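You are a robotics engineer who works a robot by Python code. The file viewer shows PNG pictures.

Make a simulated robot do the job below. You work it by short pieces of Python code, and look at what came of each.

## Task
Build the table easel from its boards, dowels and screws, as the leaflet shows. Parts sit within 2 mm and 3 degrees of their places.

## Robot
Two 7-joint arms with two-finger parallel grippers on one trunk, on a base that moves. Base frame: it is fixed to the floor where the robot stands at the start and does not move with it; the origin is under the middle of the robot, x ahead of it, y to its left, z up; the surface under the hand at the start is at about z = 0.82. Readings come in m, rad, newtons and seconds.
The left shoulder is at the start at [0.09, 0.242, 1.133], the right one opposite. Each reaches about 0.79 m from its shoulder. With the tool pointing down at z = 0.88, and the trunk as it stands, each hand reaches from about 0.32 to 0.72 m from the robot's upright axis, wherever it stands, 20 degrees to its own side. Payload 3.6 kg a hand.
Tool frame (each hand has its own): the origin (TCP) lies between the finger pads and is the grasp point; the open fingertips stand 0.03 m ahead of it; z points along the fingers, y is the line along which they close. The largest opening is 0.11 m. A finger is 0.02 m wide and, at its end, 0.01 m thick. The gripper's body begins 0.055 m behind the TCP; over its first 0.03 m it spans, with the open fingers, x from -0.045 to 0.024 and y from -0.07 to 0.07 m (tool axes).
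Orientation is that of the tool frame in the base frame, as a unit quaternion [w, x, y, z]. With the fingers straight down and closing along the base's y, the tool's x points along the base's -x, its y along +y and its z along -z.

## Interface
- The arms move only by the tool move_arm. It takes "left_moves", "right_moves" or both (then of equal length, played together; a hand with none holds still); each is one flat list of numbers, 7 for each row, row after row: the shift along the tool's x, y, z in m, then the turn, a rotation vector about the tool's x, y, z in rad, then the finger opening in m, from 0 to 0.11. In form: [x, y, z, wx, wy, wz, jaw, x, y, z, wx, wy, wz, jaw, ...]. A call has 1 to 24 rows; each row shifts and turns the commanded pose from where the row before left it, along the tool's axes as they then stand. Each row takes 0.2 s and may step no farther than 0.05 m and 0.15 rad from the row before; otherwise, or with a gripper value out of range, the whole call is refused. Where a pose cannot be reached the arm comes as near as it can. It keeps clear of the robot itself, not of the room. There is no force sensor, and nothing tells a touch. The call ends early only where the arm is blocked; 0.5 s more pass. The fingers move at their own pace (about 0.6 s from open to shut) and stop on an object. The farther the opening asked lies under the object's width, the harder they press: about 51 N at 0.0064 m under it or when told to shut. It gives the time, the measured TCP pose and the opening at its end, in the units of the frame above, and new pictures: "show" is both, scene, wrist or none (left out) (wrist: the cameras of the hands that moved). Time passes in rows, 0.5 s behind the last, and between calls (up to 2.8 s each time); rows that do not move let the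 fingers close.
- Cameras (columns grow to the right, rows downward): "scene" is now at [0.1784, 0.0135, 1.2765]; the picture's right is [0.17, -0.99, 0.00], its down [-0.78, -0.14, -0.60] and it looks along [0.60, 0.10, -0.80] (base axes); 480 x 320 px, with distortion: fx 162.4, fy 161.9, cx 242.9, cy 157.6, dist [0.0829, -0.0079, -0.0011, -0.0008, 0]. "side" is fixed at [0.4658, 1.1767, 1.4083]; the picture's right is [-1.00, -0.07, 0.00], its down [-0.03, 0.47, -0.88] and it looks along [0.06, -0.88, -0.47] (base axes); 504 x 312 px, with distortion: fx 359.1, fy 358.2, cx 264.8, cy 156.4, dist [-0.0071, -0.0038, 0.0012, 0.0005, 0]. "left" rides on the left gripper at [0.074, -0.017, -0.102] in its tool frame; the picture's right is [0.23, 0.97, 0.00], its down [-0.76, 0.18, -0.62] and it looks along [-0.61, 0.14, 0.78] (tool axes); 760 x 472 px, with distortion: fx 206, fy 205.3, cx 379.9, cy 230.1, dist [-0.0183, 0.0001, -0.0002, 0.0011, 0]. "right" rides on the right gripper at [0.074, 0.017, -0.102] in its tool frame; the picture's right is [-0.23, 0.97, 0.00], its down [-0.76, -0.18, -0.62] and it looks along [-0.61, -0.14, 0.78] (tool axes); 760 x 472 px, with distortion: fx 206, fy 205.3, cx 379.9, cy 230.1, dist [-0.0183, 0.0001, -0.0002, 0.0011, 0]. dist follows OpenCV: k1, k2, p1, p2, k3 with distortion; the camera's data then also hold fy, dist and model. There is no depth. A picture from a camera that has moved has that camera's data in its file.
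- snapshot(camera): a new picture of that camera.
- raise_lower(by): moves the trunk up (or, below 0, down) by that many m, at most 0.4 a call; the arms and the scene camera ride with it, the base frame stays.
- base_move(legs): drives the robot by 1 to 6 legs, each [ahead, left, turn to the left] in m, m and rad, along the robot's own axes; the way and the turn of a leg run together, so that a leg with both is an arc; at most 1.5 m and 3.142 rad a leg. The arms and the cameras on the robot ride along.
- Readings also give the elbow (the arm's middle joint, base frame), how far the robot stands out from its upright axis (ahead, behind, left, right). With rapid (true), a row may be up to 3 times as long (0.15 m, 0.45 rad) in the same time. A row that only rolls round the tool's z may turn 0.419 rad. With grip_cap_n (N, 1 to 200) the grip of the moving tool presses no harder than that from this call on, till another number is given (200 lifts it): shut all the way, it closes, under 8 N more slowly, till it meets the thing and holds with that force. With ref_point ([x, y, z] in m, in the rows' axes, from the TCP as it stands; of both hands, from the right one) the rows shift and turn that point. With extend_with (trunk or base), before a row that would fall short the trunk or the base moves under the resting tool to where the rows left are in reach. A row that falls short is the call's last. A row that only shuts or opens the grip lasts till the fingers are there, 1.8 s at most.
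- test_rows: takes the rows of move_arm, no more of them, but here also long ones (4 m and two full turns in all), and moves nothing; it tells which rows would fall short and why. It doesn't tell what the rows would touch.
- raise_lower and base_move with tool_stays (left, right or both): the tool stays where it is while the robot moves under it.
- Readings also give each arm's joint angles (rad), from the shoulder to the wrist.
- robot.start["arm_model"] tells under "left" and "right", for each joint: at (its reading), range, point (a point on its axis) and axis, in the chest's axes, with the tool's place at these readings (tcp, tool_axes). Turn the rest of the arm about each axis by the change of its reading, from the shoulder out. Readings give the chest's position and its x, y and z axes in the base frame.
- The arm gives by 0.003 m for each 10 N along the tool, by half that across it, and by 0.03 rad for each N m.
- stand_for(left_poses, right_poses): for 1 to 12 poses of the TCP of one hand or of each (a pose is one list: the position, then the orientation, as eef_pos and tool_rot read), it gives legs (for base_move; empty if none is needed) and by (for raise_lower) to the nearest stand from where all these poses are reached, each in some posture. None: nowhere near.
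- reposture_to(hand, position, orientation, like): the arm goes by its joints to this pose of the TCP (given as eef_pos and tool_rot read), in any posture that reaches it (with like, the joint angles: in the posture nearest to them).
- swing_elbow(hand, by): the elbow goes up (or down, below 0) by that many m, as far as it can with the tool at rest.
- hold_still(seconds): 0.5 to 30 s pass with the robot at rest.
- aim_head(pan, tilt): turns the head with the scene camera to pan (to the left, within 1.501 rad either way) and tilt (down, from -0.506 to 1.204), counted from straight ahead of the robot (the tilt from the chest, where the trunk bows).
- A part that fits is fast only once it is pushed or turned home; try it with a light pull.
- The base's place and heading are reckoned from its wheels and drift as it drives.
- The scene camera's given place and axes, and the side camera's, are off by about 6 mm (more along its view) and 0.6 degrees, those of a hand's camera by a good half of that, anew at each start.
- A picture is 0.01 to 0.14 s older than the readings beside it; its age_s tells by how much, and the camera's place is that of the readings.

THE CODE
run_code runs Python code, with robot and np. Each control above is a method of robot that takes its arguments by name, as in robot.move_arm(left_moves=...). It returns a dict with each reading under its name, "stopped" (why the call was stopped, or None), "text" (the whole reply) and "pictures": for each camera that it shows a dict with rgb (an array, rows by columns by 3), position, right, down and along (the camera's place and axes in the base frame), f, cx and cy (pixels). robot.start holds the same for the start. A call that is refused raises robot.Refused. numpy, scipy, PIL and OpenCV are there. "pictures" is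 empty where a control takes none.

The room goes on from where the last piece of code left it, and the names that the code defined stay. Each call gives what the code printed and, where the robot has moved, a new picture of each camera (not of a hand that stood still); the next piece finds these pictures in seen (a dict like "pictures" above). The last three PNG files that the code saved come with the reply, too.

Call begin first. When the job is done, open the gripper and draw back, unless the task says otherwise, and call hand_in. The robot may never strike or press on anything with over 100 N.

Request:
begin()

```text
The code runs in /workdir/runs/start0.
time: 0.0
left_eef_pos: [0.3753, 0.288, 1.0814]
left_tool_rot: [-0.001, 0.0, 1.0, 0.0]
left_width: 0.11
left_joint angles: [2.053, 1.18, -1.377, 2.22, 2.833, -2.367, 1.993]
left_elbow: [0.2291, 0.5213, 1.178]
right_eef_pos: [0.3433, -0.0544, 1.1596]
right_tool_rot: [-0.002, 0.0, 1.0, 0.0]
right_width: 0.11
right_joint angles: [2.316, 0.405, -1.396, 1.963, -1.677, 2.119, -2.222]
right_elbow: [0.3423, -0.3395, 1.2912]
trunk travel left (down, up): [-0.25, 0.513]
robot x, y, heading: [-0.003, -0.0003, -0.0]
stands out: [0.432, 0.27, 0.586, 0.398]
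chest position: [0.0708, 0.0021, 1.1372]
chest axes: [[0.9805, 0.0, -0.1964], [0.0, 1.0, -0.0001], [0.1964, 0.0001, 0.9805]]
head pan, tilt: [0.173, 0.922]
at 0 s; pictures: scene, right, left, side
```

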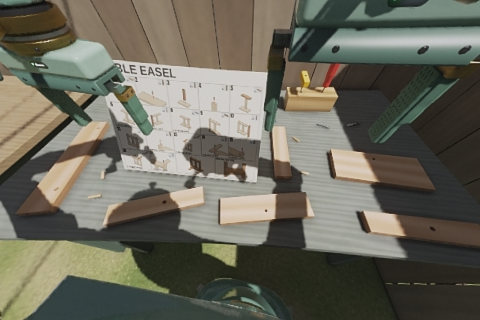

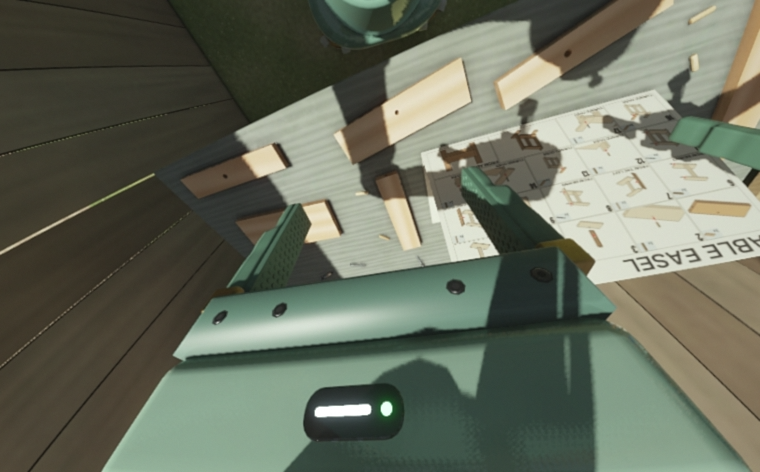

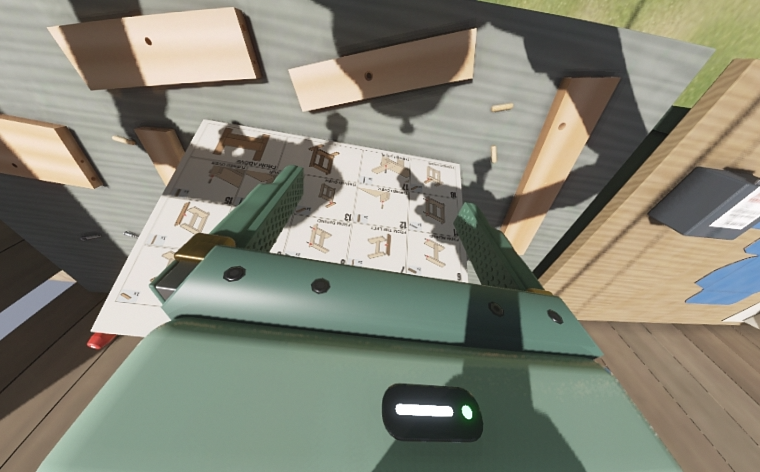

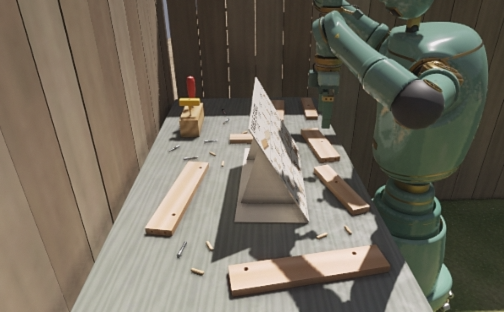

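```python
import cv2, json
from PIL import Image
s=robot.start
for k,v in s.items():
    if k not in ('pictures','text'): print(k, v)
for k,p in s['pictures'].items():
    print(k,{a:(b if a!='rgb' else b.shape) for a,b in p.items()})
def big(rgb,name,sc=3,box=None):
    im=Image.fromarray(np.asarray(rgb).astype(np.uint8))
    if box: im=im.crop(box)
    im=im.resize((int(im.width*sc),int(im.height*sc)),Image.LANCZOS); im.save(name)
big(s['pictures']['scene']['rgb'],'a.png',3)
big(s['pictures']['side']['rgb'],'b.png',3)
print([m for m in dir(robot) if not m.startswith('_')])
```

```text
stopped None
time 0.0
left_eef_pos [0.3753, 0.288, 1.0814]
left_tool_rot [-0.001, 0.0, 1.0, 0.0]
left_width 0.11
left_joint angles [2.053, 1.18, -1.377, 2.22, 2.833, -2.367, 1.993]
left_elbow [0.2291, 0.5213, 1.178]
right_eef_pos [0.3433, -0.0544, 1.1596]
right_tool_rot [-0.002, 0.0, 1.0, 0.0]
right_width 0.11
right_joint angles [2.316, 0.405, -1.396, 1.963, -1.677, 2.119, -2.222]
right_elbow [0.3423, -0.3395, 1.2912]
trunk travel left (down, up) [-0.25, 0.513]
robot x, y, heading [-0.003, -0.0003, -0.0]
stands out [0.432, 0.27, 0.586, 0.398]
chest position [0.0708, 0.0021, 1.1372]
chest axes [[0.9805, 0.0, -0.1964], [0.0, 1.0, -0.0001], [0.1964, 0.0001, 0.9805]]
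head pan, tilt [0.173, 0.922]
arm_model {'left': {'at': [2.05321, 1.17932, -1.37654, 2.22023, 2.83232, -2.36597, 1.99386], 'range': [[-1.15192, 2.96706], [-0.40143, 2.56563], [-2.56563, 2.56563], [0.03491, 2.51327], [-2.86234, 2.86234], [-2.86234, 2.86234], [-3.00197, 3.00197]], 'point': [[0.0194, 0.1735, 0.0002], [0.0194, 0.2416, 0.0002], [0.051, 0.3281, 0.0168], [0.1456, 0.519, 0.0728], [0.1996, 0.4549, 0.1209], [0.2709, 0.287, 0.1923], [0.2817, 0.287, 0.1384]], 'axis': [[0.0, -1.0, -0.0001], [-0.4644, -0.0001, 0.8857], [-0.3379, -0.9243, -0.1773], [0.6136, -0.0736, -0.7861], [-0.364, 0.8572, -0.3643], [-0.8729, 0.3551, 0.3347], [-0.197, 0.0004, 0.9804]], 'slides': [False, False, False, False, False, False, False], 'tcp': [0.3083, 0.287, 0.006], 'tool_axes': [[-0.9804, -0.0008, -0.1969], [-0.0007, 1.0, -0.0005], [0.197, -0.0004, -0.9804]]}, 'right': {'at': [2.31535, 0.40457, -1.39591, 1.96262, -1.67779, 2.1197, -2.22111], 'range': [[-1.15192, 2.96706], [-0.40143, 2.56563], [-2.56563, 2.56563], [0.03491, 2.51327], [-2.86234, 2.86234], [-2.86234, 2.86234], [-3.00197, 3.00197]], 'point': [[0.0194, -0.1738, 0.0002], [0.0194, -0.2418, 0.0001], [0.0826, -0.2787, 0.0585], [0.2351, -0.3383, 0.206], [0.2456, -0.2479, 0.2385], [0.2252, -0.0546, 0.2626], [0.236, -0.0546, 0.2087]], 'axis': [[0.0, -1.0, -0.0001], [0.678, 0.0001, -0.735], [0.6757, -0.3937, 0.6233], [-0.718, -0.1601, 0.6774], [-0.1038, 0.9869, 0.1232], [-0.5781, 0.5241, -0.6254], [0.1958, 0.0001, -0.9806]], 'slides': [False, False, False, False, False, False, False], 'tcp': [0.2624, -0.0546, 0.0763], 'tool_axes': [[-0.9806, -0.0004, -0.1958], [-0.0004, 1.0, 0.0], [0.1958, 0.0001, -0.9806]]}}
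scene {'position': array([0.1784, 0.0135, 1.2765]), 'right': array([ 0.1711, -0.9853,  0.    ]), 'down': array([-0.7848, -0.1363, -0.6045]), 'along': array([ 0.5956,  0.1034, -0.7966]), 'f': 162.4, 'cx': 242.9, 'cy': 157.6, 'fy': 161.9, 'dist': array([ 0.0829, -0.0079, -0.0011, -0.0008,  0.    ]), 'model': 'radial', 'age_s': 0.032, 'rgb': (320, 480, 3)}
right {'position': array([ 0.2697, -0.0368,  1.2618]), 'right': array([ 2.265e-01,  9.740e-01, -2.000e-04]), 'down': array([ 0.7624, -0.1772,  0.6224]), 'along': array([ 0.6061, -0.1411, -0.7827]), 'f': 206.0, 'cx': 379.9, 'cy': 230.1, 'fy': 205.3, 'dist': array([-0.0183,  0.0001, -0.0002,  0.0011,  0.    ]), 'model': 'radial', 'age_s': 0.037, 'rgb': (472, 760, 3)}
left {'position': array([0.3013, 0.2699, 1.1843]), 'right': array([-2.296e-01,  9.733e-01,  4.000e-04]), 'down': array([0.7617, 0.1794, 0.6226]), 'along': array([ 0.6059,  0.1432, -0.7825]), 'f': 206.0, 'cx': 379.9, 'cy': 230.1, 'fy': 205.3, 'dist': array([-0.0183,  0.0001, -0.0002,  0.0011,  0.    ]), 'model': 'radial', 'age_s': 0.033, 'rgb': (472, 760, 3)}
side {'position': array([0.4658, 1.1767, 1.4083]), 'right': array([-0.9978, -0.0666,  0.    ]), 'down': array([-0.0313,  0.4695, -0.8824]), 'along': array([ 0.0588, -0.8804, -0.4705]), 'f': 359.1, 'cx': 264.8, 'cy': 156.4, 'fy': 358.2, 'dist': array([-0.0071, -0.0038,  0.0012,  0.0005,  0.    ]), 'model': 'radial', 'age_s': 0.039, 'rgb': (312, 504, 3)}
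['Refused', 'start']
at 0 s; pictures: a.png, b.png
```

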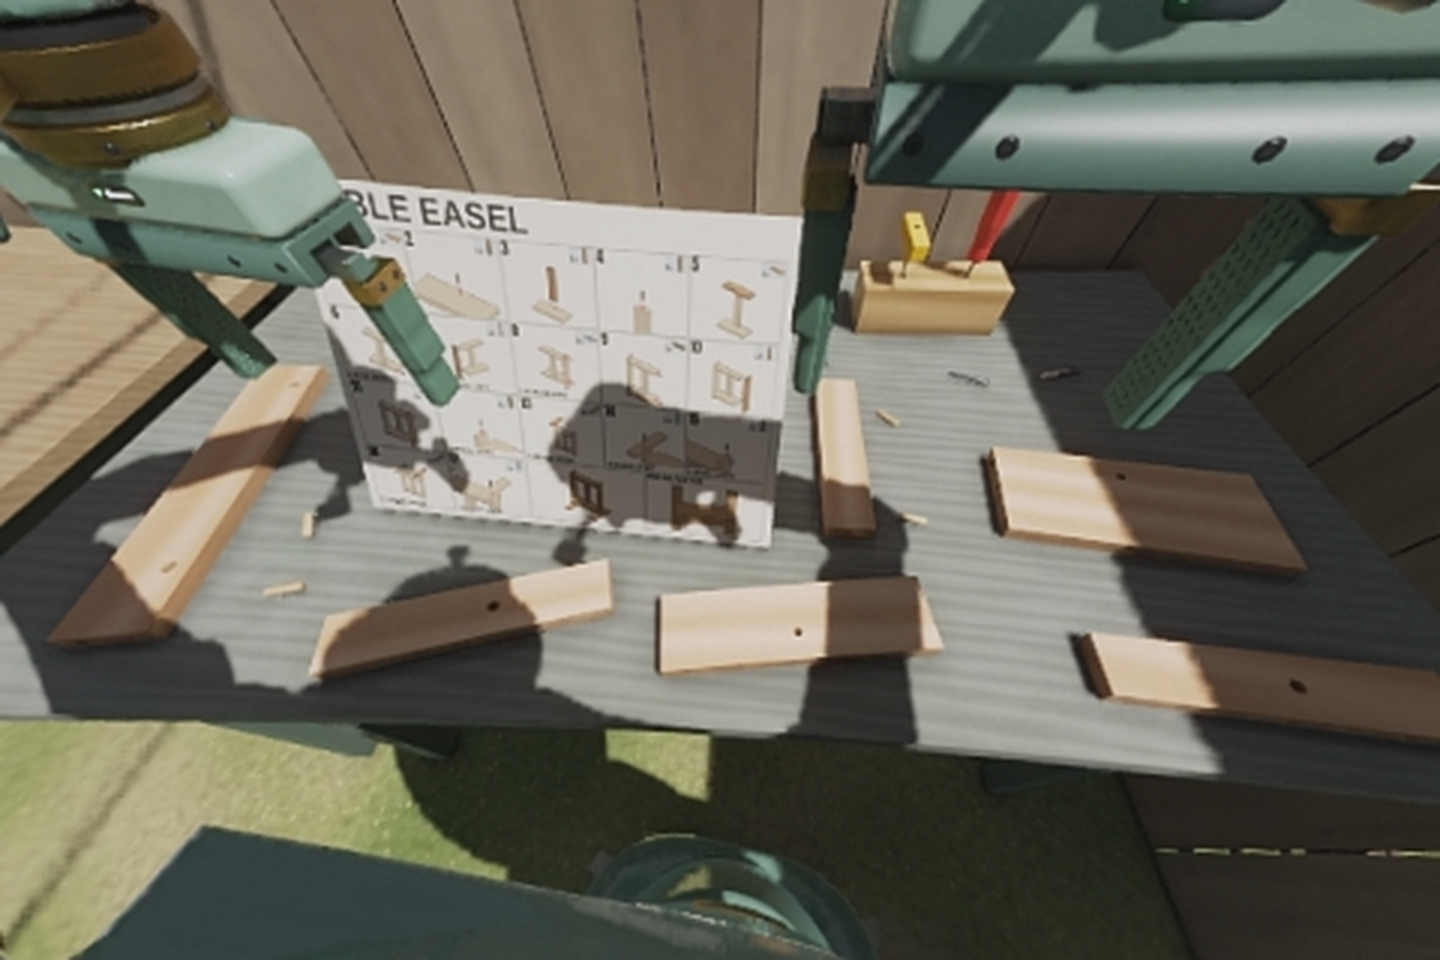

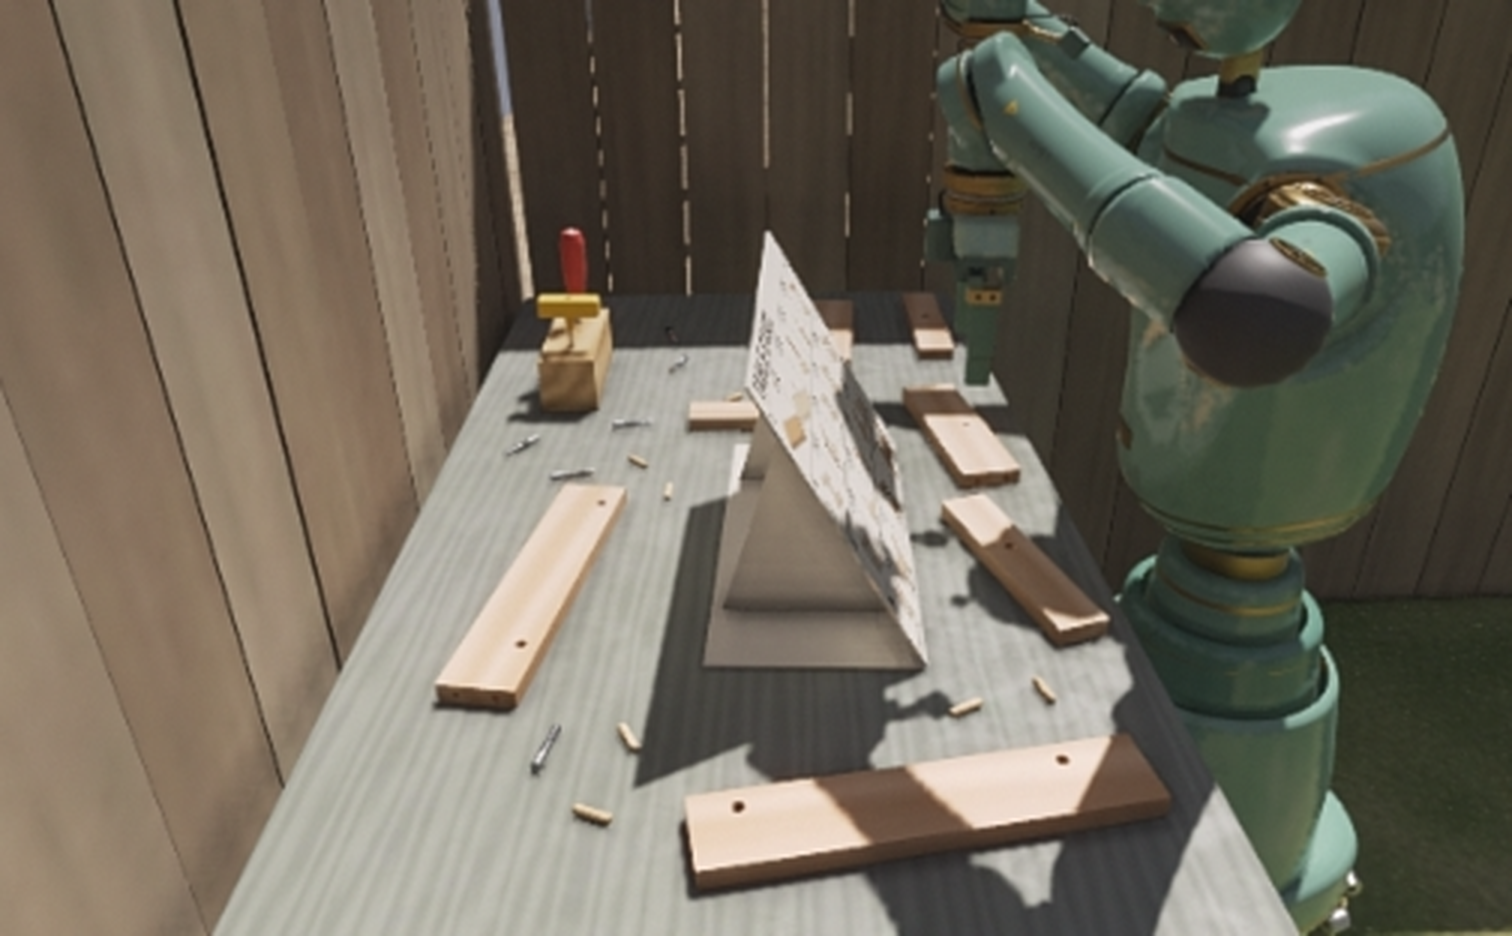

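```python
from scipy.spatial.transform import Rotation as Rot, Slerp
np.set_printoptions(precision=4,suppress=True,linewidth=160)
def q2R(q): return Rot.from_quat([q[1],q[2],q[3],q[0]]).as_matrix()
def R2q(R):
    q=Rot.from_matrix(R).as_quat(); return [float(q[3]),float(q[0]),float(q[1]),float(q[2])]
def Kmat(p): return np.array([[p['f'],0,p['cx']],[0,p['fy'],p['cy']],[0,0,1.]])
def camR(p):
    M=np.array([p['right'],p['down'],p['along']],float).T
    u,_,vt=np.linalg.svd(M); return u@vt
def ray(p,uv):
    x=cv2.undistortPointsIter(np.array([[uv]],float),Kmat(p),np.array(p['dist'],float),None,None,(cv2.TERM_CRITERIA_COUNT|cv2.TERM_CRITERIA_EPS,50,1e-9))[0,0]
    d=camR(p)@np.array([x[0],x[1],1.]); return np.array(p['position'],float),d/np.linalg.norm(d)
def onz(p,uv,z):
    o,d=ray(p,uv); return o+d*(z-o[2])/d[2]
def onplane(p,uv,p0,n):
    o,d=ray(p,uv); return o+d*((np.array(p0)-o)@n)/(d@n)
def proj(p,X):
    X=np.atleast_2d(np.array(X,float)); c=(X-p['position'])@camR(p)
    x=c[:,0]/c[:,2]; y=c[:,1]/c[:,2]; k1,k2,p1,p2,k3=p['dist']; r2=x*x+y*y
    r=1+k1*r2+k2*r2**2+k3*r2**3
    xd=x*r+2*p1*x*y+p2*(r2+2*x*x); yd=y*r+p1*(r2+2*y*y)+2*p2*x*y
    out=np.stack([p['f']*xd+p['cx'],p['fy']*yd+p['cy']],1)
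    out[(c[:,2]<=1e-4)|(r2>9)]=-1e4
    return out if len(out)>1 else out[0]
def tri(obs):
    A=np.zeros((3,3));b=np.zeros(3);rs=[]
    for p,uv in obs:
        o,d=ray(p,uv);M=np.eye(3)-np.outer(d,d);A+=M;b+=M@o;rs.append((o,M))
    X=np.linalg.solve(A,b); return X,[round(float(np.linalg.norm(M@(X-o))),4) for o,M in rs]
P=s['pictures']
def u3(x,y,sc=3): return ((x+.5)/sc-.5,(y+.5)/sc-.5)
print('BL',tri([(P['scene'],u3(372,507)),(P['side'],u3(927,664)),(P['left'],(461,165)),(P['right'],(656,90))]))
print('BR',tri([(P['scene'],u3(770,547)),(P['left'],(205,120)),(P['right'],(421,152))]))
print('TR',tri([(P['scene'],u3(800,217)),(P['side'],u3(768,232)),(P['left'],(91,331))]))
for nm,uv in dict(a=(55,640),b=(327,367),c=(310,676),d=(608,562),e=(660,597),f=(942,648),g=(820,380),h=(992,449),i=(1303,568),j=(1085,634),k=(855,333),l=(993,333),tfl=(0,716),tfr=(1440,805),tbr=(1140,272)).items():
    print(nm,onz(P['scene'],u3(*uv),0.83))
for nm,uv in dict(a=(436,687),b=(627,488),bl=(215,935),br=(530,293),fr=(975,293),fl=(1300,935)).items():
    print(nm,onz(P['side'],u3(*uv),0.82))
```

```text
BL (array([0.4029, 0.4378, 0.8291]), [0.0028, 0.0005, 0.0037, 0.0011])
BR (array([0.425 , 0.0148, 0.8272]), [0.0021, 0.0007, 0.0016])
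TR (array([0.5727, 0.0269, 1.0892]), [0.0007, 0.0022, 0.0015])
a [0.2426 0.5964 0.83  ]
b [0.5943 0.6157 0.83  ]
c [0.2427 0.3798 0.83  ]
d [0.3814 0.1728 0.83  ]
e [0.3541 0.1118 0.83  ]
f [ 0.3524 -0.1478  0.83  ]
g [ 0.6887 -0.0206  0.83  ]
h [ 0.6006 -0.2248  0.83  ]
i [ 0.4941 -0.4744  0.83  ]
j [ 0.3894 -0.2704  0.83  ]
k [ 0.7969 -0.0639  0.83  ]
l [ 0.8246 -0.2547  0.83  ]
tfl [0.1878 0.5779 0.83  ]
tfr [ 0.3098 -0.4665  0.83  ]
tbr [ 1.0065 -0.4861  0.83  ]
a [0.8157 0.4842 0.82  ]
b [0.7257 0.1311 0.82  ]
bl [0.8692 0.7348 0.82  ]
br [ 1.0277 -0.5291  0.82  ]
fr [ 0.2802 -0.5781  0.82  ]
fl [0.174  0.6878 0.82  ]
at 0 s; pictures: none, as the robot has not moved
```

```python
import time, pickle, os
ST=dict(robot.start)
LOG=[]
def upd(r):
    for k,v in r.items():
        if k not in('pictures',): ST[k]=v
    return r
def pose(h): return np.array(ST[h+'_eef_pos'],float), q2R(ST[h+'_tool_rot'])
CMD={h:pose(h) for h in('left','right')}
JAW={'left':0.11,'right':0.11}
def sync(h): CMD[h]=pose(h)
def rows_between(p0,R0,p1,R1,jaw,step=0.04,astep=0.13,n=None):
    ang=np.linalg.norm(Rot.from_matrix(R0.T@R1).as_rotvec())
    if n is None: n=max(1,int(np.ceil(np.linalg.norm(p1-p0)/step-1e-9)),int(np.ceil(ang/astep-1e-9)))
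    rv=Rot.from_matrix(R0.T@R1).as_rotvec()/n
    rows=[];R=R0.copy()
    for i in range(n):
        d=R.T@((p1-p0)/n); rows.append(list(d)+list(rv)+[jaw]); R=R@Rot.from_rotvec(rv).as_matrix()
    return rows
def flat(rows): return [float(x) for r in rows for x in r]
def mkR(z,y=None,x=None):
    z=np.array(z,float);z/=np.linalg.norm(z)
    if y is not None:
        y=np.array(y,float);y=y-z*(y@z);y/=np.linalg.norm(y);x=np.cross(y,z)
    else:
        x=np.array(x,float);x=x-z*(x@z);x/=np.linalg.norm(x);y=np.cross(z,x)
    return np.array([x,y,z]).T
def test(h,wps):
    p0,R0=CMD[h];rows=[]
    for p1,R1 in wps:
        p1=np.array(p1,float); rows+=rows_between(p0,R0,p1,R1,JAW[h],n=1);p0,R0=p1,R1
    r=robot.test_rows(**{h+'_moves':flat(rows)}); return r['text']
BL=np.array([0.4029,0.4378,0.8291]);BR=np.array([0.425,0.0148,0.8272]);TR=np.array([0.5727,0.0269,1.0892])
Lu=(BR-BL);Lu/=np.linalg.norm(Lu);Lv=TR-BR;Lv-=Lu*(Lv@Lu);Lv/=np.linalg.norm(Lv);Ln=np.cross(Lu,Lv)
print(Lu,Lv,Ln)
Rl=mkR(-Ln,x=Lv)
print(Rl)
pt=BL+Lu*0.34+Lv*0.15+Ln*0.08
print(pt)
print(test('right',[(pt,Rl)]))
Rl2=mkR(-Ln,x=-Lv)
print(test('right',[(BL+Lu*0.34+Lv*0.25+Ln*0.08,Rl2)]))
print(test('left',[(BL+Lu*0.1+Lv*0.25+Ln*0.08,Rl2)]))
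```

```text
[ 0.0522 -0.9986 -0.0045] [0.4917 0.0218 0.8705] [-0.8692 -0.0476  0.4922]
[[ 0.4917  0.0522  0.8692]
 [ 0.0218 -0.9986  0.0476]
 [ 0.8705 -0.0045 -0.4922]]
[0.4249 0.0977 0.9975]
every row is in reach
every row is in reach
left hand would fall short: row 1 (row 1: joint 4 at its end (1 is at the shoulder); short by 0.022 m and 0.262 rad; the last pose is in reach with the trunk moved by 0.1 m; with extend_with the robot looks for a place from which the rows are in reach)
at 0 s; pictures: scene, side
```

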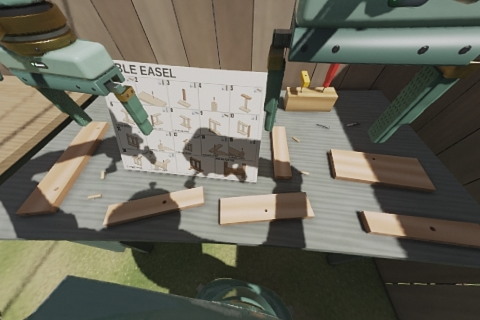

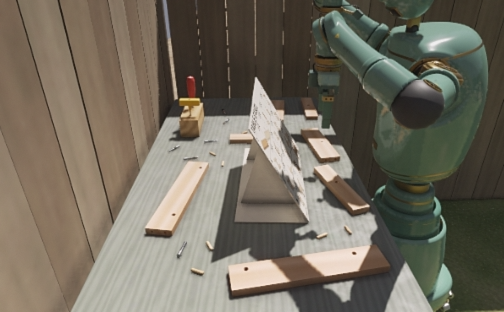

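```python
def perr(h):
    p,R=pose(h);pc,Rc=CMD[h]
    return (p-pc)*1000, np.degrees(Rc@Rot.from_matrix(Rc.T@R).as_rotvec())
def run_rows(L=None,Rr=None,quiet=False,**kw):
    n=max(len(L or []),len(Rr or []))
    both={}
    for h,rows in(('left',L),('right',Rr)):
        if rows: both[h]=rows+[[0,0,0,0,0,0,rows[-1][6]]]*(n-len(rows))
    r=None
    for i in range(0,n,24):
        a={h+'_moves':flat(rows[i:i+24]) for h,rows in both.items()}
        r=upd(robot.move_arm(**a,**kw))
        for h,rows in both.items():
            p,R=CMD[h];p=p.copy()
            for row in rows[i:i+24]:
                p=p+R@np.array(row[:3]);R=R@Rot.from_rotvec(row[3:6]).as_matrix();JAW[h]=row[6]
            CMD[h]=(p,R)
        if r['stopped']:
            print('STOPPED:',r['stopped'])
            for h in both:
                print(h,'err',*perr(h)); sync(h)
            break
    if not quiet:
        for h in both:
            e=perr(h);print(h,'at',pose(h)[0],'w',ST[h+'_width'],'err mm',e[0].round(1),'deg',e[1].round(2))
    return r
def plan(h,wps,jaw=None,step=0.04,astep=0.13):
    p0,R0=CMD[h];rows=[];j=JAW[h] if jaw is None else jaw
    for w in wps:
        p1=p0 if w[0] is None else np.array(w[0],float);R1=R0 if (len(w)<2 or w[1] is None) else w[1]
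        if len(w)>2 and w[2] is not None:j=w[2]
        st=w[3] if len(w)>3 else step
        rows+=rows_between(p0,R0,p1,R1,j,st,astep);p0,R0=p1,R1
    return rows
def path(h,wps,jaw=None,step=0.04,astep=0.13,**kw):
    rows=plan(h,wps,jaw,step,astep)
    return run_rows(L=rows,**kw) if h=='left' else run_rows(Rr=rows,**kw)
def go(h,p=None,R=None,jaw=None,step=0.04,astep=0.13,**kw): return path(h,[(p,R)],jaw,step,astep,**kw)
def rel(h,d,**kw): return go(h,CMD[h][0]+np.array(d,float),**kw)
def snap(c):
    r=robot.snapshot(camera=c); return r['pictures'][c]
def rectify(p,o,u,v,urange,vrange,res):
    us=np.arange(urange[0],urange[1],res);vs=np.arange(vrange[1],vrange[0],-res)
    U,V=np.meshgrid(us,vs);X=np.array(o)+U.reshape(-1,1)*np.array(u)+V.reshape(-1,1)*np.array(v)
    uv=proj(p,X).astype(np.float32).reshape(len(vs),len(us),2)
    return cv2.remap(np.asarray(p['rgb']).astype(np.uint8),uv[...,0],uv[...,1],cv2.INTER_CUBIC)
def save(a,n): Image.fromarray(np.asarray(a).astype(np.uint8)).save(n)
def LP(u,v,n=0): return BL+Lu*u+Lv*v+Ln*n
r=go('right',LP(0.33,0.27,0.07),Rl2)
print(r['text'])
p=snap('right'); save(rectify(p,BL,Lu,Lv,(0.1,0.44),(0.05,0.31),0.00025),'a.png')
```

```text
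right at [0.4945 0.1129 1.0961] w 0.11 err mm [ 2.5  2.1 -1. ] deg [-0.21 -0.17  0.35]
time: 2.3
left_eef_pos: [0.3753, 0.2877, 1.0818]
left_tool_rot: [-0.001, 0.0, 1.0, 0.0]
left_width: 0.11
left_joint angles: [2.063, 1.178, -1.379, 2.218, 2.843, -2.37, 1.998]
left_elbow: [0.2297, 0.5185, 1.1784]
right_eef_pos: [0.4945, 0.1129, 1.0961]
right_tool_rot: [0.505, -0.025, 0.863, 0.015]
right_width: 0.11
right_joint angles: [2.382, -0.161, -1.855, 1.782, -2.594, 1.723, -1.663]
right_elbow: [0.3462, -0.1634, 1.3015]
right joints allow a turn about the tool's z of: [4.887, -1.745]
trunk travel left (down, up): [-0.25, 0.513]
robot x, y, heading: [-0.0029, -0.0003, -0.0]
stands out: [0.528, 0.27, 0.586, 0.303]
chest position: [0.0715, 0.0004, 1.1346]
chest axes: [[0.9802, -0.0001, -0.198], [0.0001, 1.0, -0.0001], [0.198, 0.0001, 0.9802]]
head pan, tilt: [0.173, 0.922]
at 2 s; pictures: scene, right, side, a.png
```

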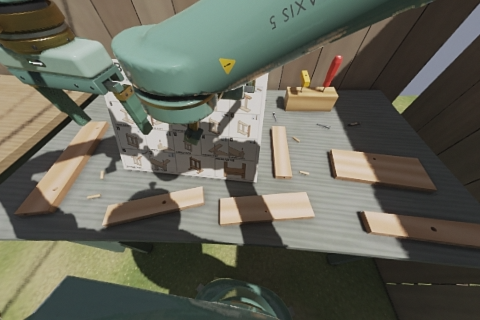

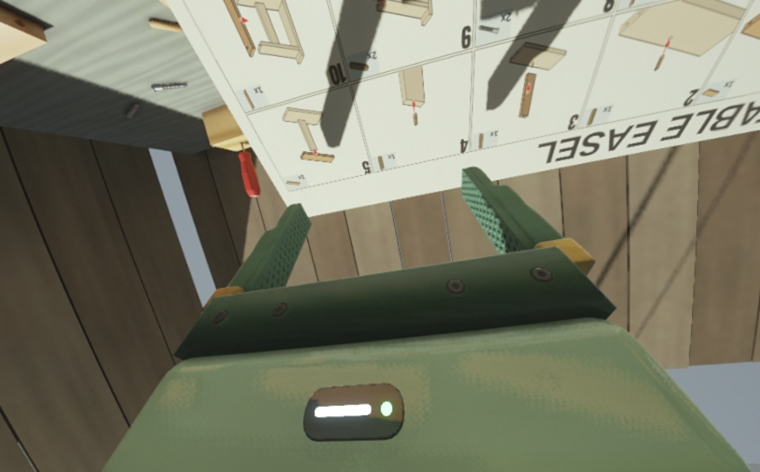

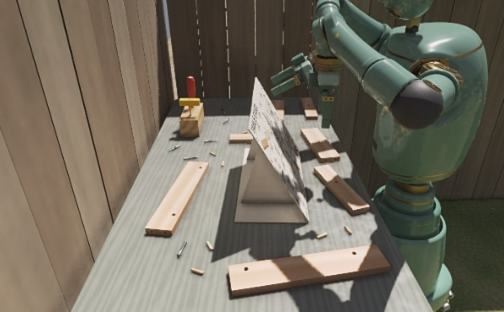

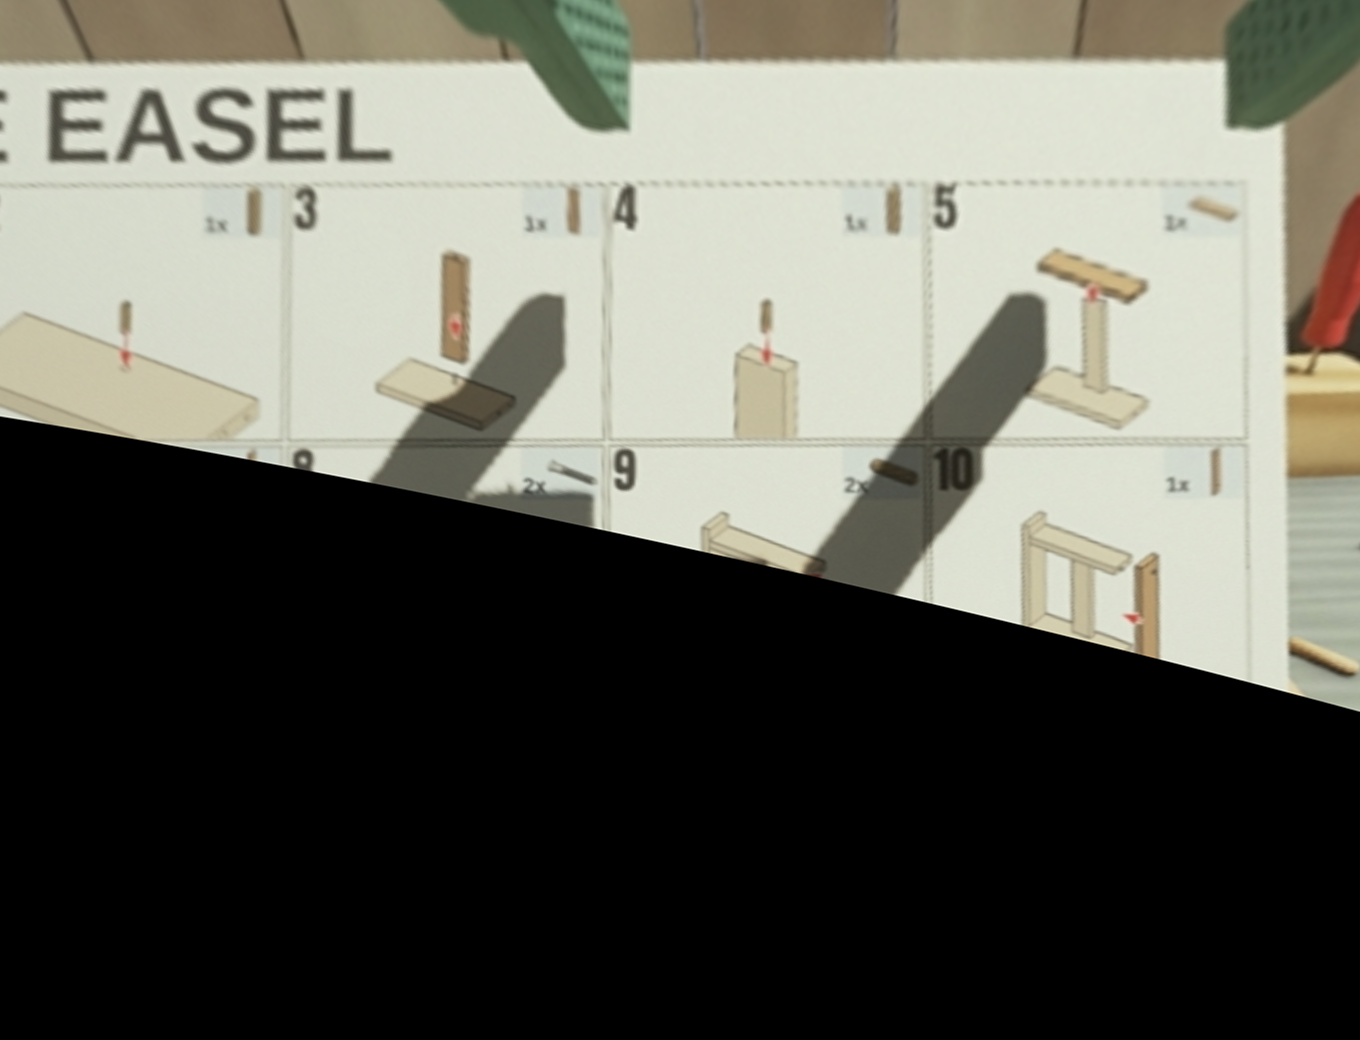

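```python
DOWN=mkR([0,0,-1],y=[0,1,0])
CAMOFF={'right':np.array([0.074,0.017,-0.102]),'left':np.array([0.074,-0.017,-0.102])}
go('left',[0.30,0.56,1.12])
def leafview(u,v,tilt=30,look=8,clear=0.02):
    t=np.radians(tilt)
    z=-Ln*np.cos(t)-Lv*np.sin(t); R=mkR(z,x=Lv)
    tipn=(R@np.array([0.01,0,0.03]))@Ln; camn=(R@CAMOFF['right'])@Ln
    h=clear-tipn+camn
    c=LP(u,v+h*np.tan(t+np.radians(look)),h)
    return c-R@CAMOFF['right'],R
for v in (0.232,0.167,0.102,0.04):
    for u in (0.372,0.212,0.052):
        p,R=leafview(u,v); print(u,v,p,(p+R[:,2]*0.03)[2])
p0=LP(0.33,0.27,0.13)
Rm=Rl2@Rot.from_rotvec([0,0,np.pi/2]).as_matrix()
print(test('right',[(p0,Rl2),(p0,Rm),(p0,Rl),leafview(0.372,0.232),leafview(0.052,0.232),leafview(0.052,0.102),leafview(0.372,0.102)]))
```

```text
left at [0.3515 0.3805 1.0942] w 0.11 err mm [  51.5 -179.5  -25.8] deg [-0.11  0.    0.  ]
0.372 0.232 [0.4739 0.0851 1.024 ] 0.998109688624363
0.212 0.232 [0.4656 0.2449 1.0247] 0.998827378670587
0.052 0.232 [0.4572 0.4047 1.0254] 0.999545068716811
0.372 0.167 [0.4419 0.0837 0.9674] 0.9415288341150112
0.212 0.167 [0.4336 0.2435 0.9681] 0.9422465241612354
0.052 0.167 [0.4253 0.4033 0.9688] 0.9429642142074595
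0.372 0.102 [0.41   0.0823 0.9108] 0.8849479796056596
0.212 0.102 [0.4016 0.2421 0.9115] 0.8856656696518836
0.052 0.102 [0.3933 0.4019 0.9122] 0.8863833596981077
0.372 0.04 [0.3795 0.081  0.8568] 0.8309785491505854
0.212 0.04 [0.3711 0.2407 0.8575] 0.8316962391968097
0.052 0.04 [0.3628 0.4005 0.8583] 0.8324139292430337
right hand would fall short: row 5, 6, 7 (row 5: joint 2 at its end (1 is at the shoulder); short by 0.2 m and 0.0 rad; another posture of the arm reaches the last pose; with extend_with the robot looks for a place from which the rows are in reach)
at 4 s; pictures: scene, left, side
```

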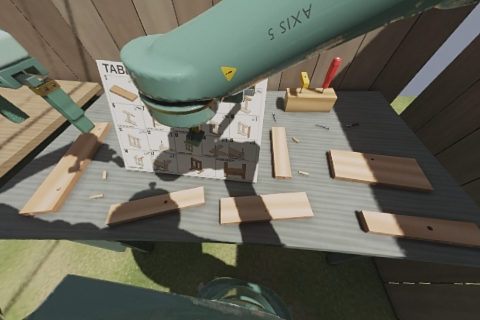

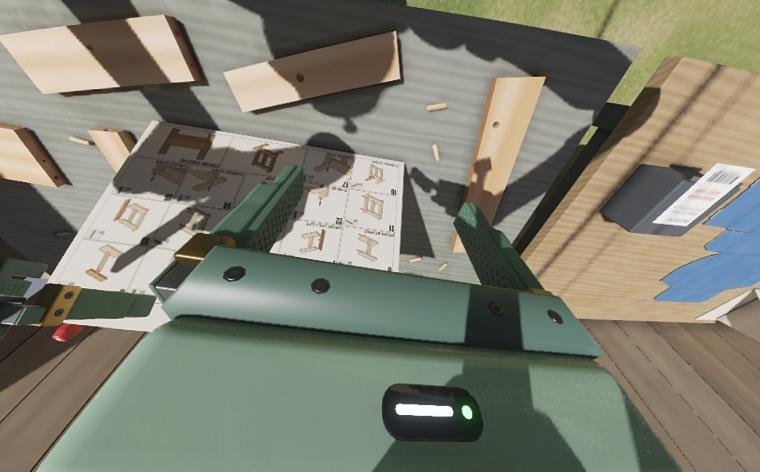

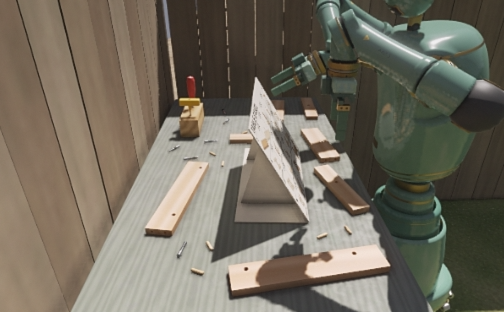

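```python
print(ST['text']); print([k for k in ST])
```

```text
time: 4.2
left_eef_pos: [0.3515, 0.3805, 1.0942]
left_tool_rot: [-0.001, 0.0, 1.0, -0.001]
left_width: 0.11
left_joint angles: [2.838, 1.431, -2.18, 2.175, 2.848, -2.384, 1.658]
left_elbow: [0.1345, 0.5459, 1.1878]
left hand out of reach, approached as far as the arm can: row 3 (row 3: joint 1, 5 at its end (1 is at the shoulder); short by 0.013 m and 0.0 rad)
right_eef_pos: [0.4941, 0.1134, 1.0956]
right_tool_rot: [0.505, -0.025, 0.863, 0.015]
right_width: 0.11
right_joint angles: [2.361, -0.166, -1.868, 1.78, -2.608, 1.716, -1.651]
right_elbow: [0.3429, -0.163, 1.3018]
left joints allow a turn about the tool's z of: [4.538, -1.222]
trunk travel left (down, up): [-0.25, 0.513]
robot x, y, heading: [-0.003, -0.0003, -0.0]
stands out: [0.528, 0.27, 0.617, 0.303]
chest position: [0.0687, -0.0003, 1.1429]
chest axes: [[0.9816, 0.0, -0.1912], [0.0, 1.0, -0.0003], [0.1912, 0.0003, 0.9816]]
head pan, tilt: [0.173, 0.922]
['stopped', 'text', 'time', 'left_eef_pos', 'left_tool_rot', 'left_width', 'left_joint angles', 'left_elbow', 'right_eef_pos', 'right_tool_rot', 'right_width', 'right_joint angles', 'right_elbow', 'trunk travel left (down, up)', 'robot x, y, heading', 'stands out', 'chest position', 'chest axes', 'head pan, tilt', 'pictures', 'arm_model', "right joints allow a turn about the tool's z of", 'left hand out of reach, approached as far as the arm can', "left joints allow a turn about the tool's z of"]
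at 4 s; pictures: none, as the robot has not moved
```

```python
def run_rows(L=None,Rr=None,quiet=False,**kw):
    n=max(len(L or []),len(Rr or []))
    both={}
    for h,rows in(('left',L),('right',Rr)):
        if rows: both[h]=rows+[[0,0,0,0,0,0,rows[-1][6]]]*(n-len(rows))
    r=None
    for i in range(0,n,24):
        a={h+'_moves':flat(rows[i:i+24]) for h,rows in both.items()}
        r=upd(robot.move_arm(**a,**kw))
        for h,rows in both.items():
            p,R=CMD[h];p=p.copy()
            for row in rows[i:i+24]:
                p=p+R@np.array(row[:3]);R=R@Rot.from_rotvec(row[3:6]).as_matrix();JAW[h]=row[6]
            CMD[h]=(p,R)
        odd={k:v for k,v in r.items() if k not in KNOWN}
        bad=bool(r['stopped']) or any('reach' in k or 'short' in k for k in odd)
        if odd: print('NOTE',odd)
        r['bad']=bad
        if bad:
            print('STOPPED:',r['stopped'])
            for h in both:
                print(h,'err',*perr(h)); sync(h)
            break
    if not quiet:
        for h in both:
            e=perr(h);print(h,'at',pose(h)[0],'w',ST[h+'_width'],'err mm',e[0].round(1),'deg',e[1].round(2))
    return r
KNOWN=set(ST)-{'left hand out of reach, approached as far as the arm can'}
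sync('left')
AM=robot.start['arm_model']
def rotax(a,t):
    K=np.array([[0,-a[2],a[1]],[a[2],0,-a[0]],[-a[1],a[0],0]]);return np.eye(3)+np.sin(t)*K+(1-np.cos(t))*K@K
for h in AM:
    m=AM[h];m['A']=np.array(m['axis']);m['A']/=np.linalg.norm(m['A'],axis=1)[:,None];m['P']=np.array(m['point']);m['lo'],m['hi']=np.array(m['range']).T
    u,_,vt=np.linalg.svd(np.array(m['tool_axes']).T);m['R0']=u@vt
def chest(): 
    u,_,vt=np.linalg.svd(np.array(ST['chest axes']).T); return np.array(ST['chest position']),u@vt
def fk(h,q,ch=None,full=False):
    m=AM[h];cp,cR=ch or chest();R=cR.copy();t=cp.copy();pts=[];axs=[]
    for i in range(7):
        pts.append(R@m['P'][i]+t);axs.append(R@m['A'][i])
        Ri=rotax(m['A'][i],q[i]-m['at'][i]);t=t+R@(m['P'][i]-Ri@m['P'][i]);R=R@Ri
    p=R@np.array(m['tcp'])+t;Rt=R@m['R0']
    return (p,Rt,np.array(pts),np.array(axs)) if full else (p,Rt)
def Q(h): return np.array(ST[h+'_joint angles'])
for h in AM:
    p,R=fk(h,Q(h));print(h,(p-pose(h)[0])*1000,Rot.from_matrix(R.T@pose(h)[1]).as_rotvec())
    print(fk(h,np.zeros(7),(np.zeros(3),np.eye(3)),True))
```

```text
left [-0.9849 -0.9405  1.2992] [0.0011 0.0011 0.0017]
(array([ 0.0199,  0.2416, -0.7897]), array([[-1.    , -0.    ,  0.0005],
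       [-0.    ,  1.    ,  0.    ],
       [-0.0005,  0.    , -1.    ]]), array([[ 0.0194,  0.1735,  0.0002],
       [ 0.0194,  0.2416,  0.0002],
       [ 0.0195,  0.2416, -0.0934],
       [ 0.0488,  0.2417, -0.3117],
       [ 0.0196,  0.2416, -0.4038],
       [ 0.0198,  0.2416, -0.5997],
       [ 0.0198,  0.2415, -0.6547]]), array([[ 0.    , -1.    , -0.0001],
       [ 1.    , -0.    ,  0.0005],
       [-0.0005, -0.0001,  1.    ],
       [-0.    , -1.    , -0.    ],
       [-0.0005,  0.    ,  1.    ],
       [-0.0003, -0.8659,  0.5002],
       [-0.0006, -0.    ,  1.    ]]))
right [-1.3175 -0.7834  1.7189] [-0.0009  0.     -0.0012]
(array([ 0.0198, -0.2417, -0.7898]), array([[-1.    , -0.    ,  0.0006],
       [-0.    ,  1.    ,  0.0003],
       [-0.0006,  0.0003, -1.    ]]), array([[ 0.0194, -0.1738,  0.0002],
       [ 0.0193, -0.2418,  0.0003],
       [ 0.0195, -0.2418, -0.0934],
       [ 0.0487, -0.2418, -0.3118],
       [ 0.0196, -0.2417, -0.4039],
       [ 0.0197, -0.2418, -0.5998],
       [ 0.0197, -0.2417, -0.6548]]), array([[ 0.    , -1.    , -0.0001],
       [-1.    ,  0.    , -0.0005],
       [ 0.0006,  0.0001, -1.    ],
       [-0.0001, -1.    , -0.0002],
       [ 0.0006,  0.0002, -1.    ],
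       [ 0.0002, -0.8658, -0.5004],
       [ 0.0006,  0.0003, -1.    ]]))
at 4 s; pictures: none, as the robot has not moved
```

```python
EX,EY,EZ=np.eye(3)
def wrap(a): return (a+np.pi)%(2*np.pi)-np.pi
def ik_all(h,p,R,ch=None,npsi=72):
    m=AM[h];cp,cR=ch or chest();sg=1 if h=='left' else -1
    pl=cR.T@(np.array(p)-cp);Rl_=cR.T@R
    S=np.array([0.0194,sg*0.2417,0.0002]);W=pl-0.19*Rl_[:,2];d=W-S;D=np.linalg.norm(d)
    ua=np.array([0.0293,0,-0.312]);fa=np.array([-0.0291,0,-0.288])
    la,lf=np.linalg.norm(ua),np.linalg.norm(fa);c=(D*D-la*la-lf*lf)/(2*la*lf)
    if abs(c)>1: return []
    q4=np.arccos(c)+np.arctan2(0.0293,0.312)+np.arctan2(0.0291,0.288)
    R4=rotax(-EY,q4);w=ua+R4@fa;n=d/D;wn=w/np.linalg.norm(w)
    ax=np.cross(wn,n);sa=np.linalg.norm(ax);Ra=rotax(ax/sa,np.arctan2(sa,wn@n)) if sa>1e-9 else np.eye(3)
    a6=np.array([0,-0.8660,sg*0.5]);out=[];F=Rl_@np.diag([-1,1,-1.])
    for psi in np.linspace(-np.pi,np.pi,npsi,endpoint=False):
        Rs=rotax(n,psi)@Ra
        b=np.arcsin(np.clip(-Rs[1,2],-1,1));a=np.arctan2(Rs[0,2],Rs[2,2]);g=np.arctan2(Rs[1,0],Rs[1,1])
        Rw=(Rs@R4).T@F;c6=(Rw[2,2]-0.25)/0.75
        if abs(c6)>1: continue
        for (a_,b_,g_) in((a,b,g),(wrap(a+np.pi),wrap(np.pi-b),wrap(g+np.pi))):
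            q123=[-a_,sg*b_,g_]
            if any(q123[i]<m['lo'][i] or q123[i]>m['hi'][i] for i in range(3)): continue
            for s6 in(1,-1):
                q6=s6*np.arccos(c6);R6=rotax(a6,q6);v=R6[:,2]
                q5=wrap(np.arctan2(Rw[1,2],Rw[0,2])-np.arctan2(v[1],v[0]))
                R7=(rotax(EZ,q5)@R6).T@Rw;q7=np.arctan2(R7[1,0],R7[0,0])
                q=np.array(q123+[q4,q5,q6,q7]);mg=np.minimum(q-m['lo'],m['hi']-q)
                if mg.min()>0: out.append((float(mg.min()),q,cp+cR@(S+Rs@ua),psi))
    return out
def ik_best(h,p,R,ch=None,minz=None,s6=None):
    o=ik_all(h,p,R,ch)
    if minz is not None:o=[x for x in o if x[2][2]>minz]
    if s6 is not None:o=[x for x in o if x[1][5]*s6>0]
    return max(o,key=lambda x:x[0]) if o else None
for h in AM:
    o=ik_all(h,*pose(h)); b=min(o,key=lambda x:np.abs(x[1]-Q(h)).max()); print(h,len(o),b,Q(h))
    print(fk(h,b[1])[0]-pose(h)[0])
for h in ('left','right'):
  for v in (0.232,0.102):
    for u in (0.372,0.212,0.052):
        p,R=leafview(u,v)
        for s6 in (1,-1):
            b=ik_best(h,p,R,s6=s6); print(h,u,v,s6,b and (round(b[0],2),b[1].round(2),b[2].round(2)))
```

```text
left 19 (0.17359901218029394, array([ 0.3463,  2.2371, -0.0192,  2.172 ,  2.6887, -1.597 ,  0.937 ]), array([0.0872, 0.4871, 1.3339]), np.float64(2.0071286397934784)) [ 2.838  1.431 -2.18   2.175  2.848 -2.384  1.658]
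[-0.     -0.0001  0.0001]
right 47 (0.029057446131230735, array([ 1.1431, -0.3724,  0.9668,  1.7762, -1.7998,  2.5819, -2.921 ]), array([ 0.3268, -0.1061,  0.9892]), np.float64(-1.0471975511965979)) [ 2.361 -0.166 -1.868  1.78  -2.608  1.716 -1.651]
[-0.1138 -0.398   0.109 ]
left 0.372 0.232 1 (0.36, array([ 2.02,  0.51, -1.67,  2.16, -2.49,  1.87,  1.12]), array([0.37, 0.37, 1.21]))
left 0.372 0.232 -1 (0.36, array([ 1.61,  0.46, -1.24,  2.16,  1.99, -2.45, -0.65]), array([0.38, 0.36, 1.1 ]))
left 0.212 0.232 1 (0.16, array([ 1.61,  1.06, -1.2 ,  2.35, -2.65,  2.02,  0.59]), array([0.26, 0.5 , 1.12]))
left 0.212 0.232 -1 (0.16, array([ 1.16,  0.87, -0.67,  2.35,  2.03, -2.53, -1.03]), array([0.28, 0.47, 1.04]))
left 0.052 0.232 1 (0.29, array([ 0.49,  1.34,  0.02,  2.22, -2.51,  1.89,  0.07]), array([0.14, 0.55, 1.08]))
left 0.052 0.232 -1 (0.29, array([ 0.57,  0.96,  0.16,  2.22,  2.  , -2.48, -1.68]), array([0.18, 0.5 , 0.99]))
left 0.372 0.102 1 (0.17, array([ 1.19,  0.45, -1.3 ,  2.35,  2.66,  2.65,  0.49]), array([0.34, 0.35, 0.99]))
left 0.372 0.102 -1 (0.17, array([ 1.19,  0.45, -1.3 ,  2.35,  1.72, -2.65, -0.45]), array([0.34, 0.35, 0.99]))
left 0.212 0.102 1 None
left 0.212 0.102 -1 None
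left 0.052 0.102 1 (0.09, array([ 2.47, -0.02,  2.43,  2.42,  1.94,  1.03, -2.79]), array([0.34, 0.25, 1.32]))
left 0.052 0.102 -1 (0.09, array([ 2.47, -0.02,  2.43,  2.42, -0.66, -1.03,  0.9 ]), array([0.34, 0.25, 1.32]))
right 0.372 0.232 1 (0.38, array([ 2.05, -0.02,  1.68,  1.72,  2.39,  1.78, -1.17]), array([ 0.39, -0.21,  1.22]))
right 0.372 0.232 -1 (0.39, array([ 1.92, -0.01,  1.56,  1.72, -1.84, -1.96,  0.82]), array([ 0.4 , -0.21,  1.19]))
right 0.212 0.232 1 None
right 0.212 0.232 -1 None
right 0.052 0.232 1 None
right 0.052 0.232 -1 None
right 0.372 0.102 1 (0.29, array([ 1.93, -0.11,  1.9 ,  1.9 ,  2.54,  1.69, -1.55]), array([ 0.39, -0.18,  1.18]))
right 0.372 0.102 -1 (0.37, array([ 1.45, -0.03,  1.55,  1.9 , -1.6 , -2.3 ,  0.54]), array([ 0.38, -0.2 ,  1.05]))
right 0.212 0.102 1 None
right 0.212 0.102 -1 None
right 0.052 0.102 1 None
right 0.052 0.102 -1 None
at 4 s; pictures: none, as the robot has not moved
```

```python
def ik_all(h,p,R,ch=None,npsi=72,mmin=0.0):
    m=AM[h];cp,cR=ch or chest();sg=1 if h=='left' else -1
    pl=cR.T@(np.array(p)-cp);Rl_=cR.T@R
    S=np.array([0.0194,sg*0.2417,0.0002]);W=pl-0.19*Rl_[:,2];d=W-S;D=np.linalg.norm(d)
    ua=np.array([0.0293,0,-0.312]);fa=np.array([-0.0291,0,-0.288])
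    la,lf=np.linalg.norm(ua),np.linalg.norm(fa);c=(D*D-la*la-lf*lf)/(2*la*lf)
    if abs(c)>1: return []
    q4=np.arccos(c)+np.arctan2(0.0293,0.312)+np.arctan2(0.0291,0.288)
    if q4>m['hi'][3]: return []
    R4=rotax(-EY,q4);w=ua+R4@fa;n=d/D;wn=w/np.linalg.norm(w)
    ax=np.cross(wn,n);sa=np.linalg.norm(ax);Ra=rotax(ax/sa,np.arctan2(sa,wn@n)) if sa>1e-9 else np.eye(3)
    a6=np.array([0,-0.8660,sg*0.5]);out=[];F=Rl_@np.diag([-1,1,-1.])
    for psi in np.linspace(-np.pi,np.pi,npsi,endpoint=False):
        Rs=rotax(n,psi)@Ra
        b=np.arcsin(np.clip(-Rs[1,2],-1,1));a=np.arctan2(Rs[0,2],Rs[2,2]);g=np.arctan2(Rs[1,0],Rs[1,1])
        Rw=(Rs@R4).T@F;c6=(Rw[2,2]-0.25)/0.75
        if abs(c6)>1: continue
        for (a_,b_,g_) in((a,b,g),(wrap(a+np.pi),wrap(np.pi-b),wrap(g+np.pi))):
            q123=[-a_,sg*b_,sg*g_]
            if any(q123[i]<m['lo'][i] or q123[i]>m['hi'][i] for i in range(3)): continue
            for s6 in(1,-1):
                q6=s6*np.arccos(c6);R6=rotax(a6,q6);v=R6[:,2]
                q5=wrap(np.arctan2(Rw[1,2],Rw[0,2])-np.arctan2(v[1],v[0]))
                R7=(rotax(EZ,q5)@R6).T@Rw;q7=np.arctan2(R7[1,0],R7[0,0])
                q=np.array(q123+[q4,q5,q6,q7]);mg=np.minimum(q-m['lo'],m['hi']-q)
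                if mg.min()>mmin: out.append((float(mg.min()),q,cp+cR@(S+Rs@ua),psi))
    return out
o=ik_all('right',*pose('right'),npsi=200); b=min(o,key=lambda x:np.abs(x[1]-Q('right')).max()); print(b,Q('right'))
p0=LP(0.35,0.27,0.13)
path('right',[(p0,Rl2),(p0,Rm),(p0,Rl),leafview(0.372,0.232)])
LV={}
def cell(h,u,v,du=0.075,dv=0.045,res=0.00015):
    p=snap(h);LV[(u,v)]=p
    return rectify(p,BL,Lu,Lv,(u-du,u+du),(v-dv,v+dv),res)
save(cell('right',0.372,0.232),'a.png')
```

```text
(0.011044158920061609, array([ 1.1155, -0.3904, -0.9492,  1.7762, -1.7806,  2.5584, -2.9053]), array([ 0.3209, -0.1013,  0.9844]), np.float64(-1.0053096491487334)) [ 2.361 -0.166 -1.868  1.78  -2.608  1.716 -1.651]
right at [0.4758 0.0874 1.0256] w 0.11 err mm [1.9 2.3 1.6] deg [ 0.14 -0.59 -0.04]
at 12 s; pictures: scene, right, side, a.png
```

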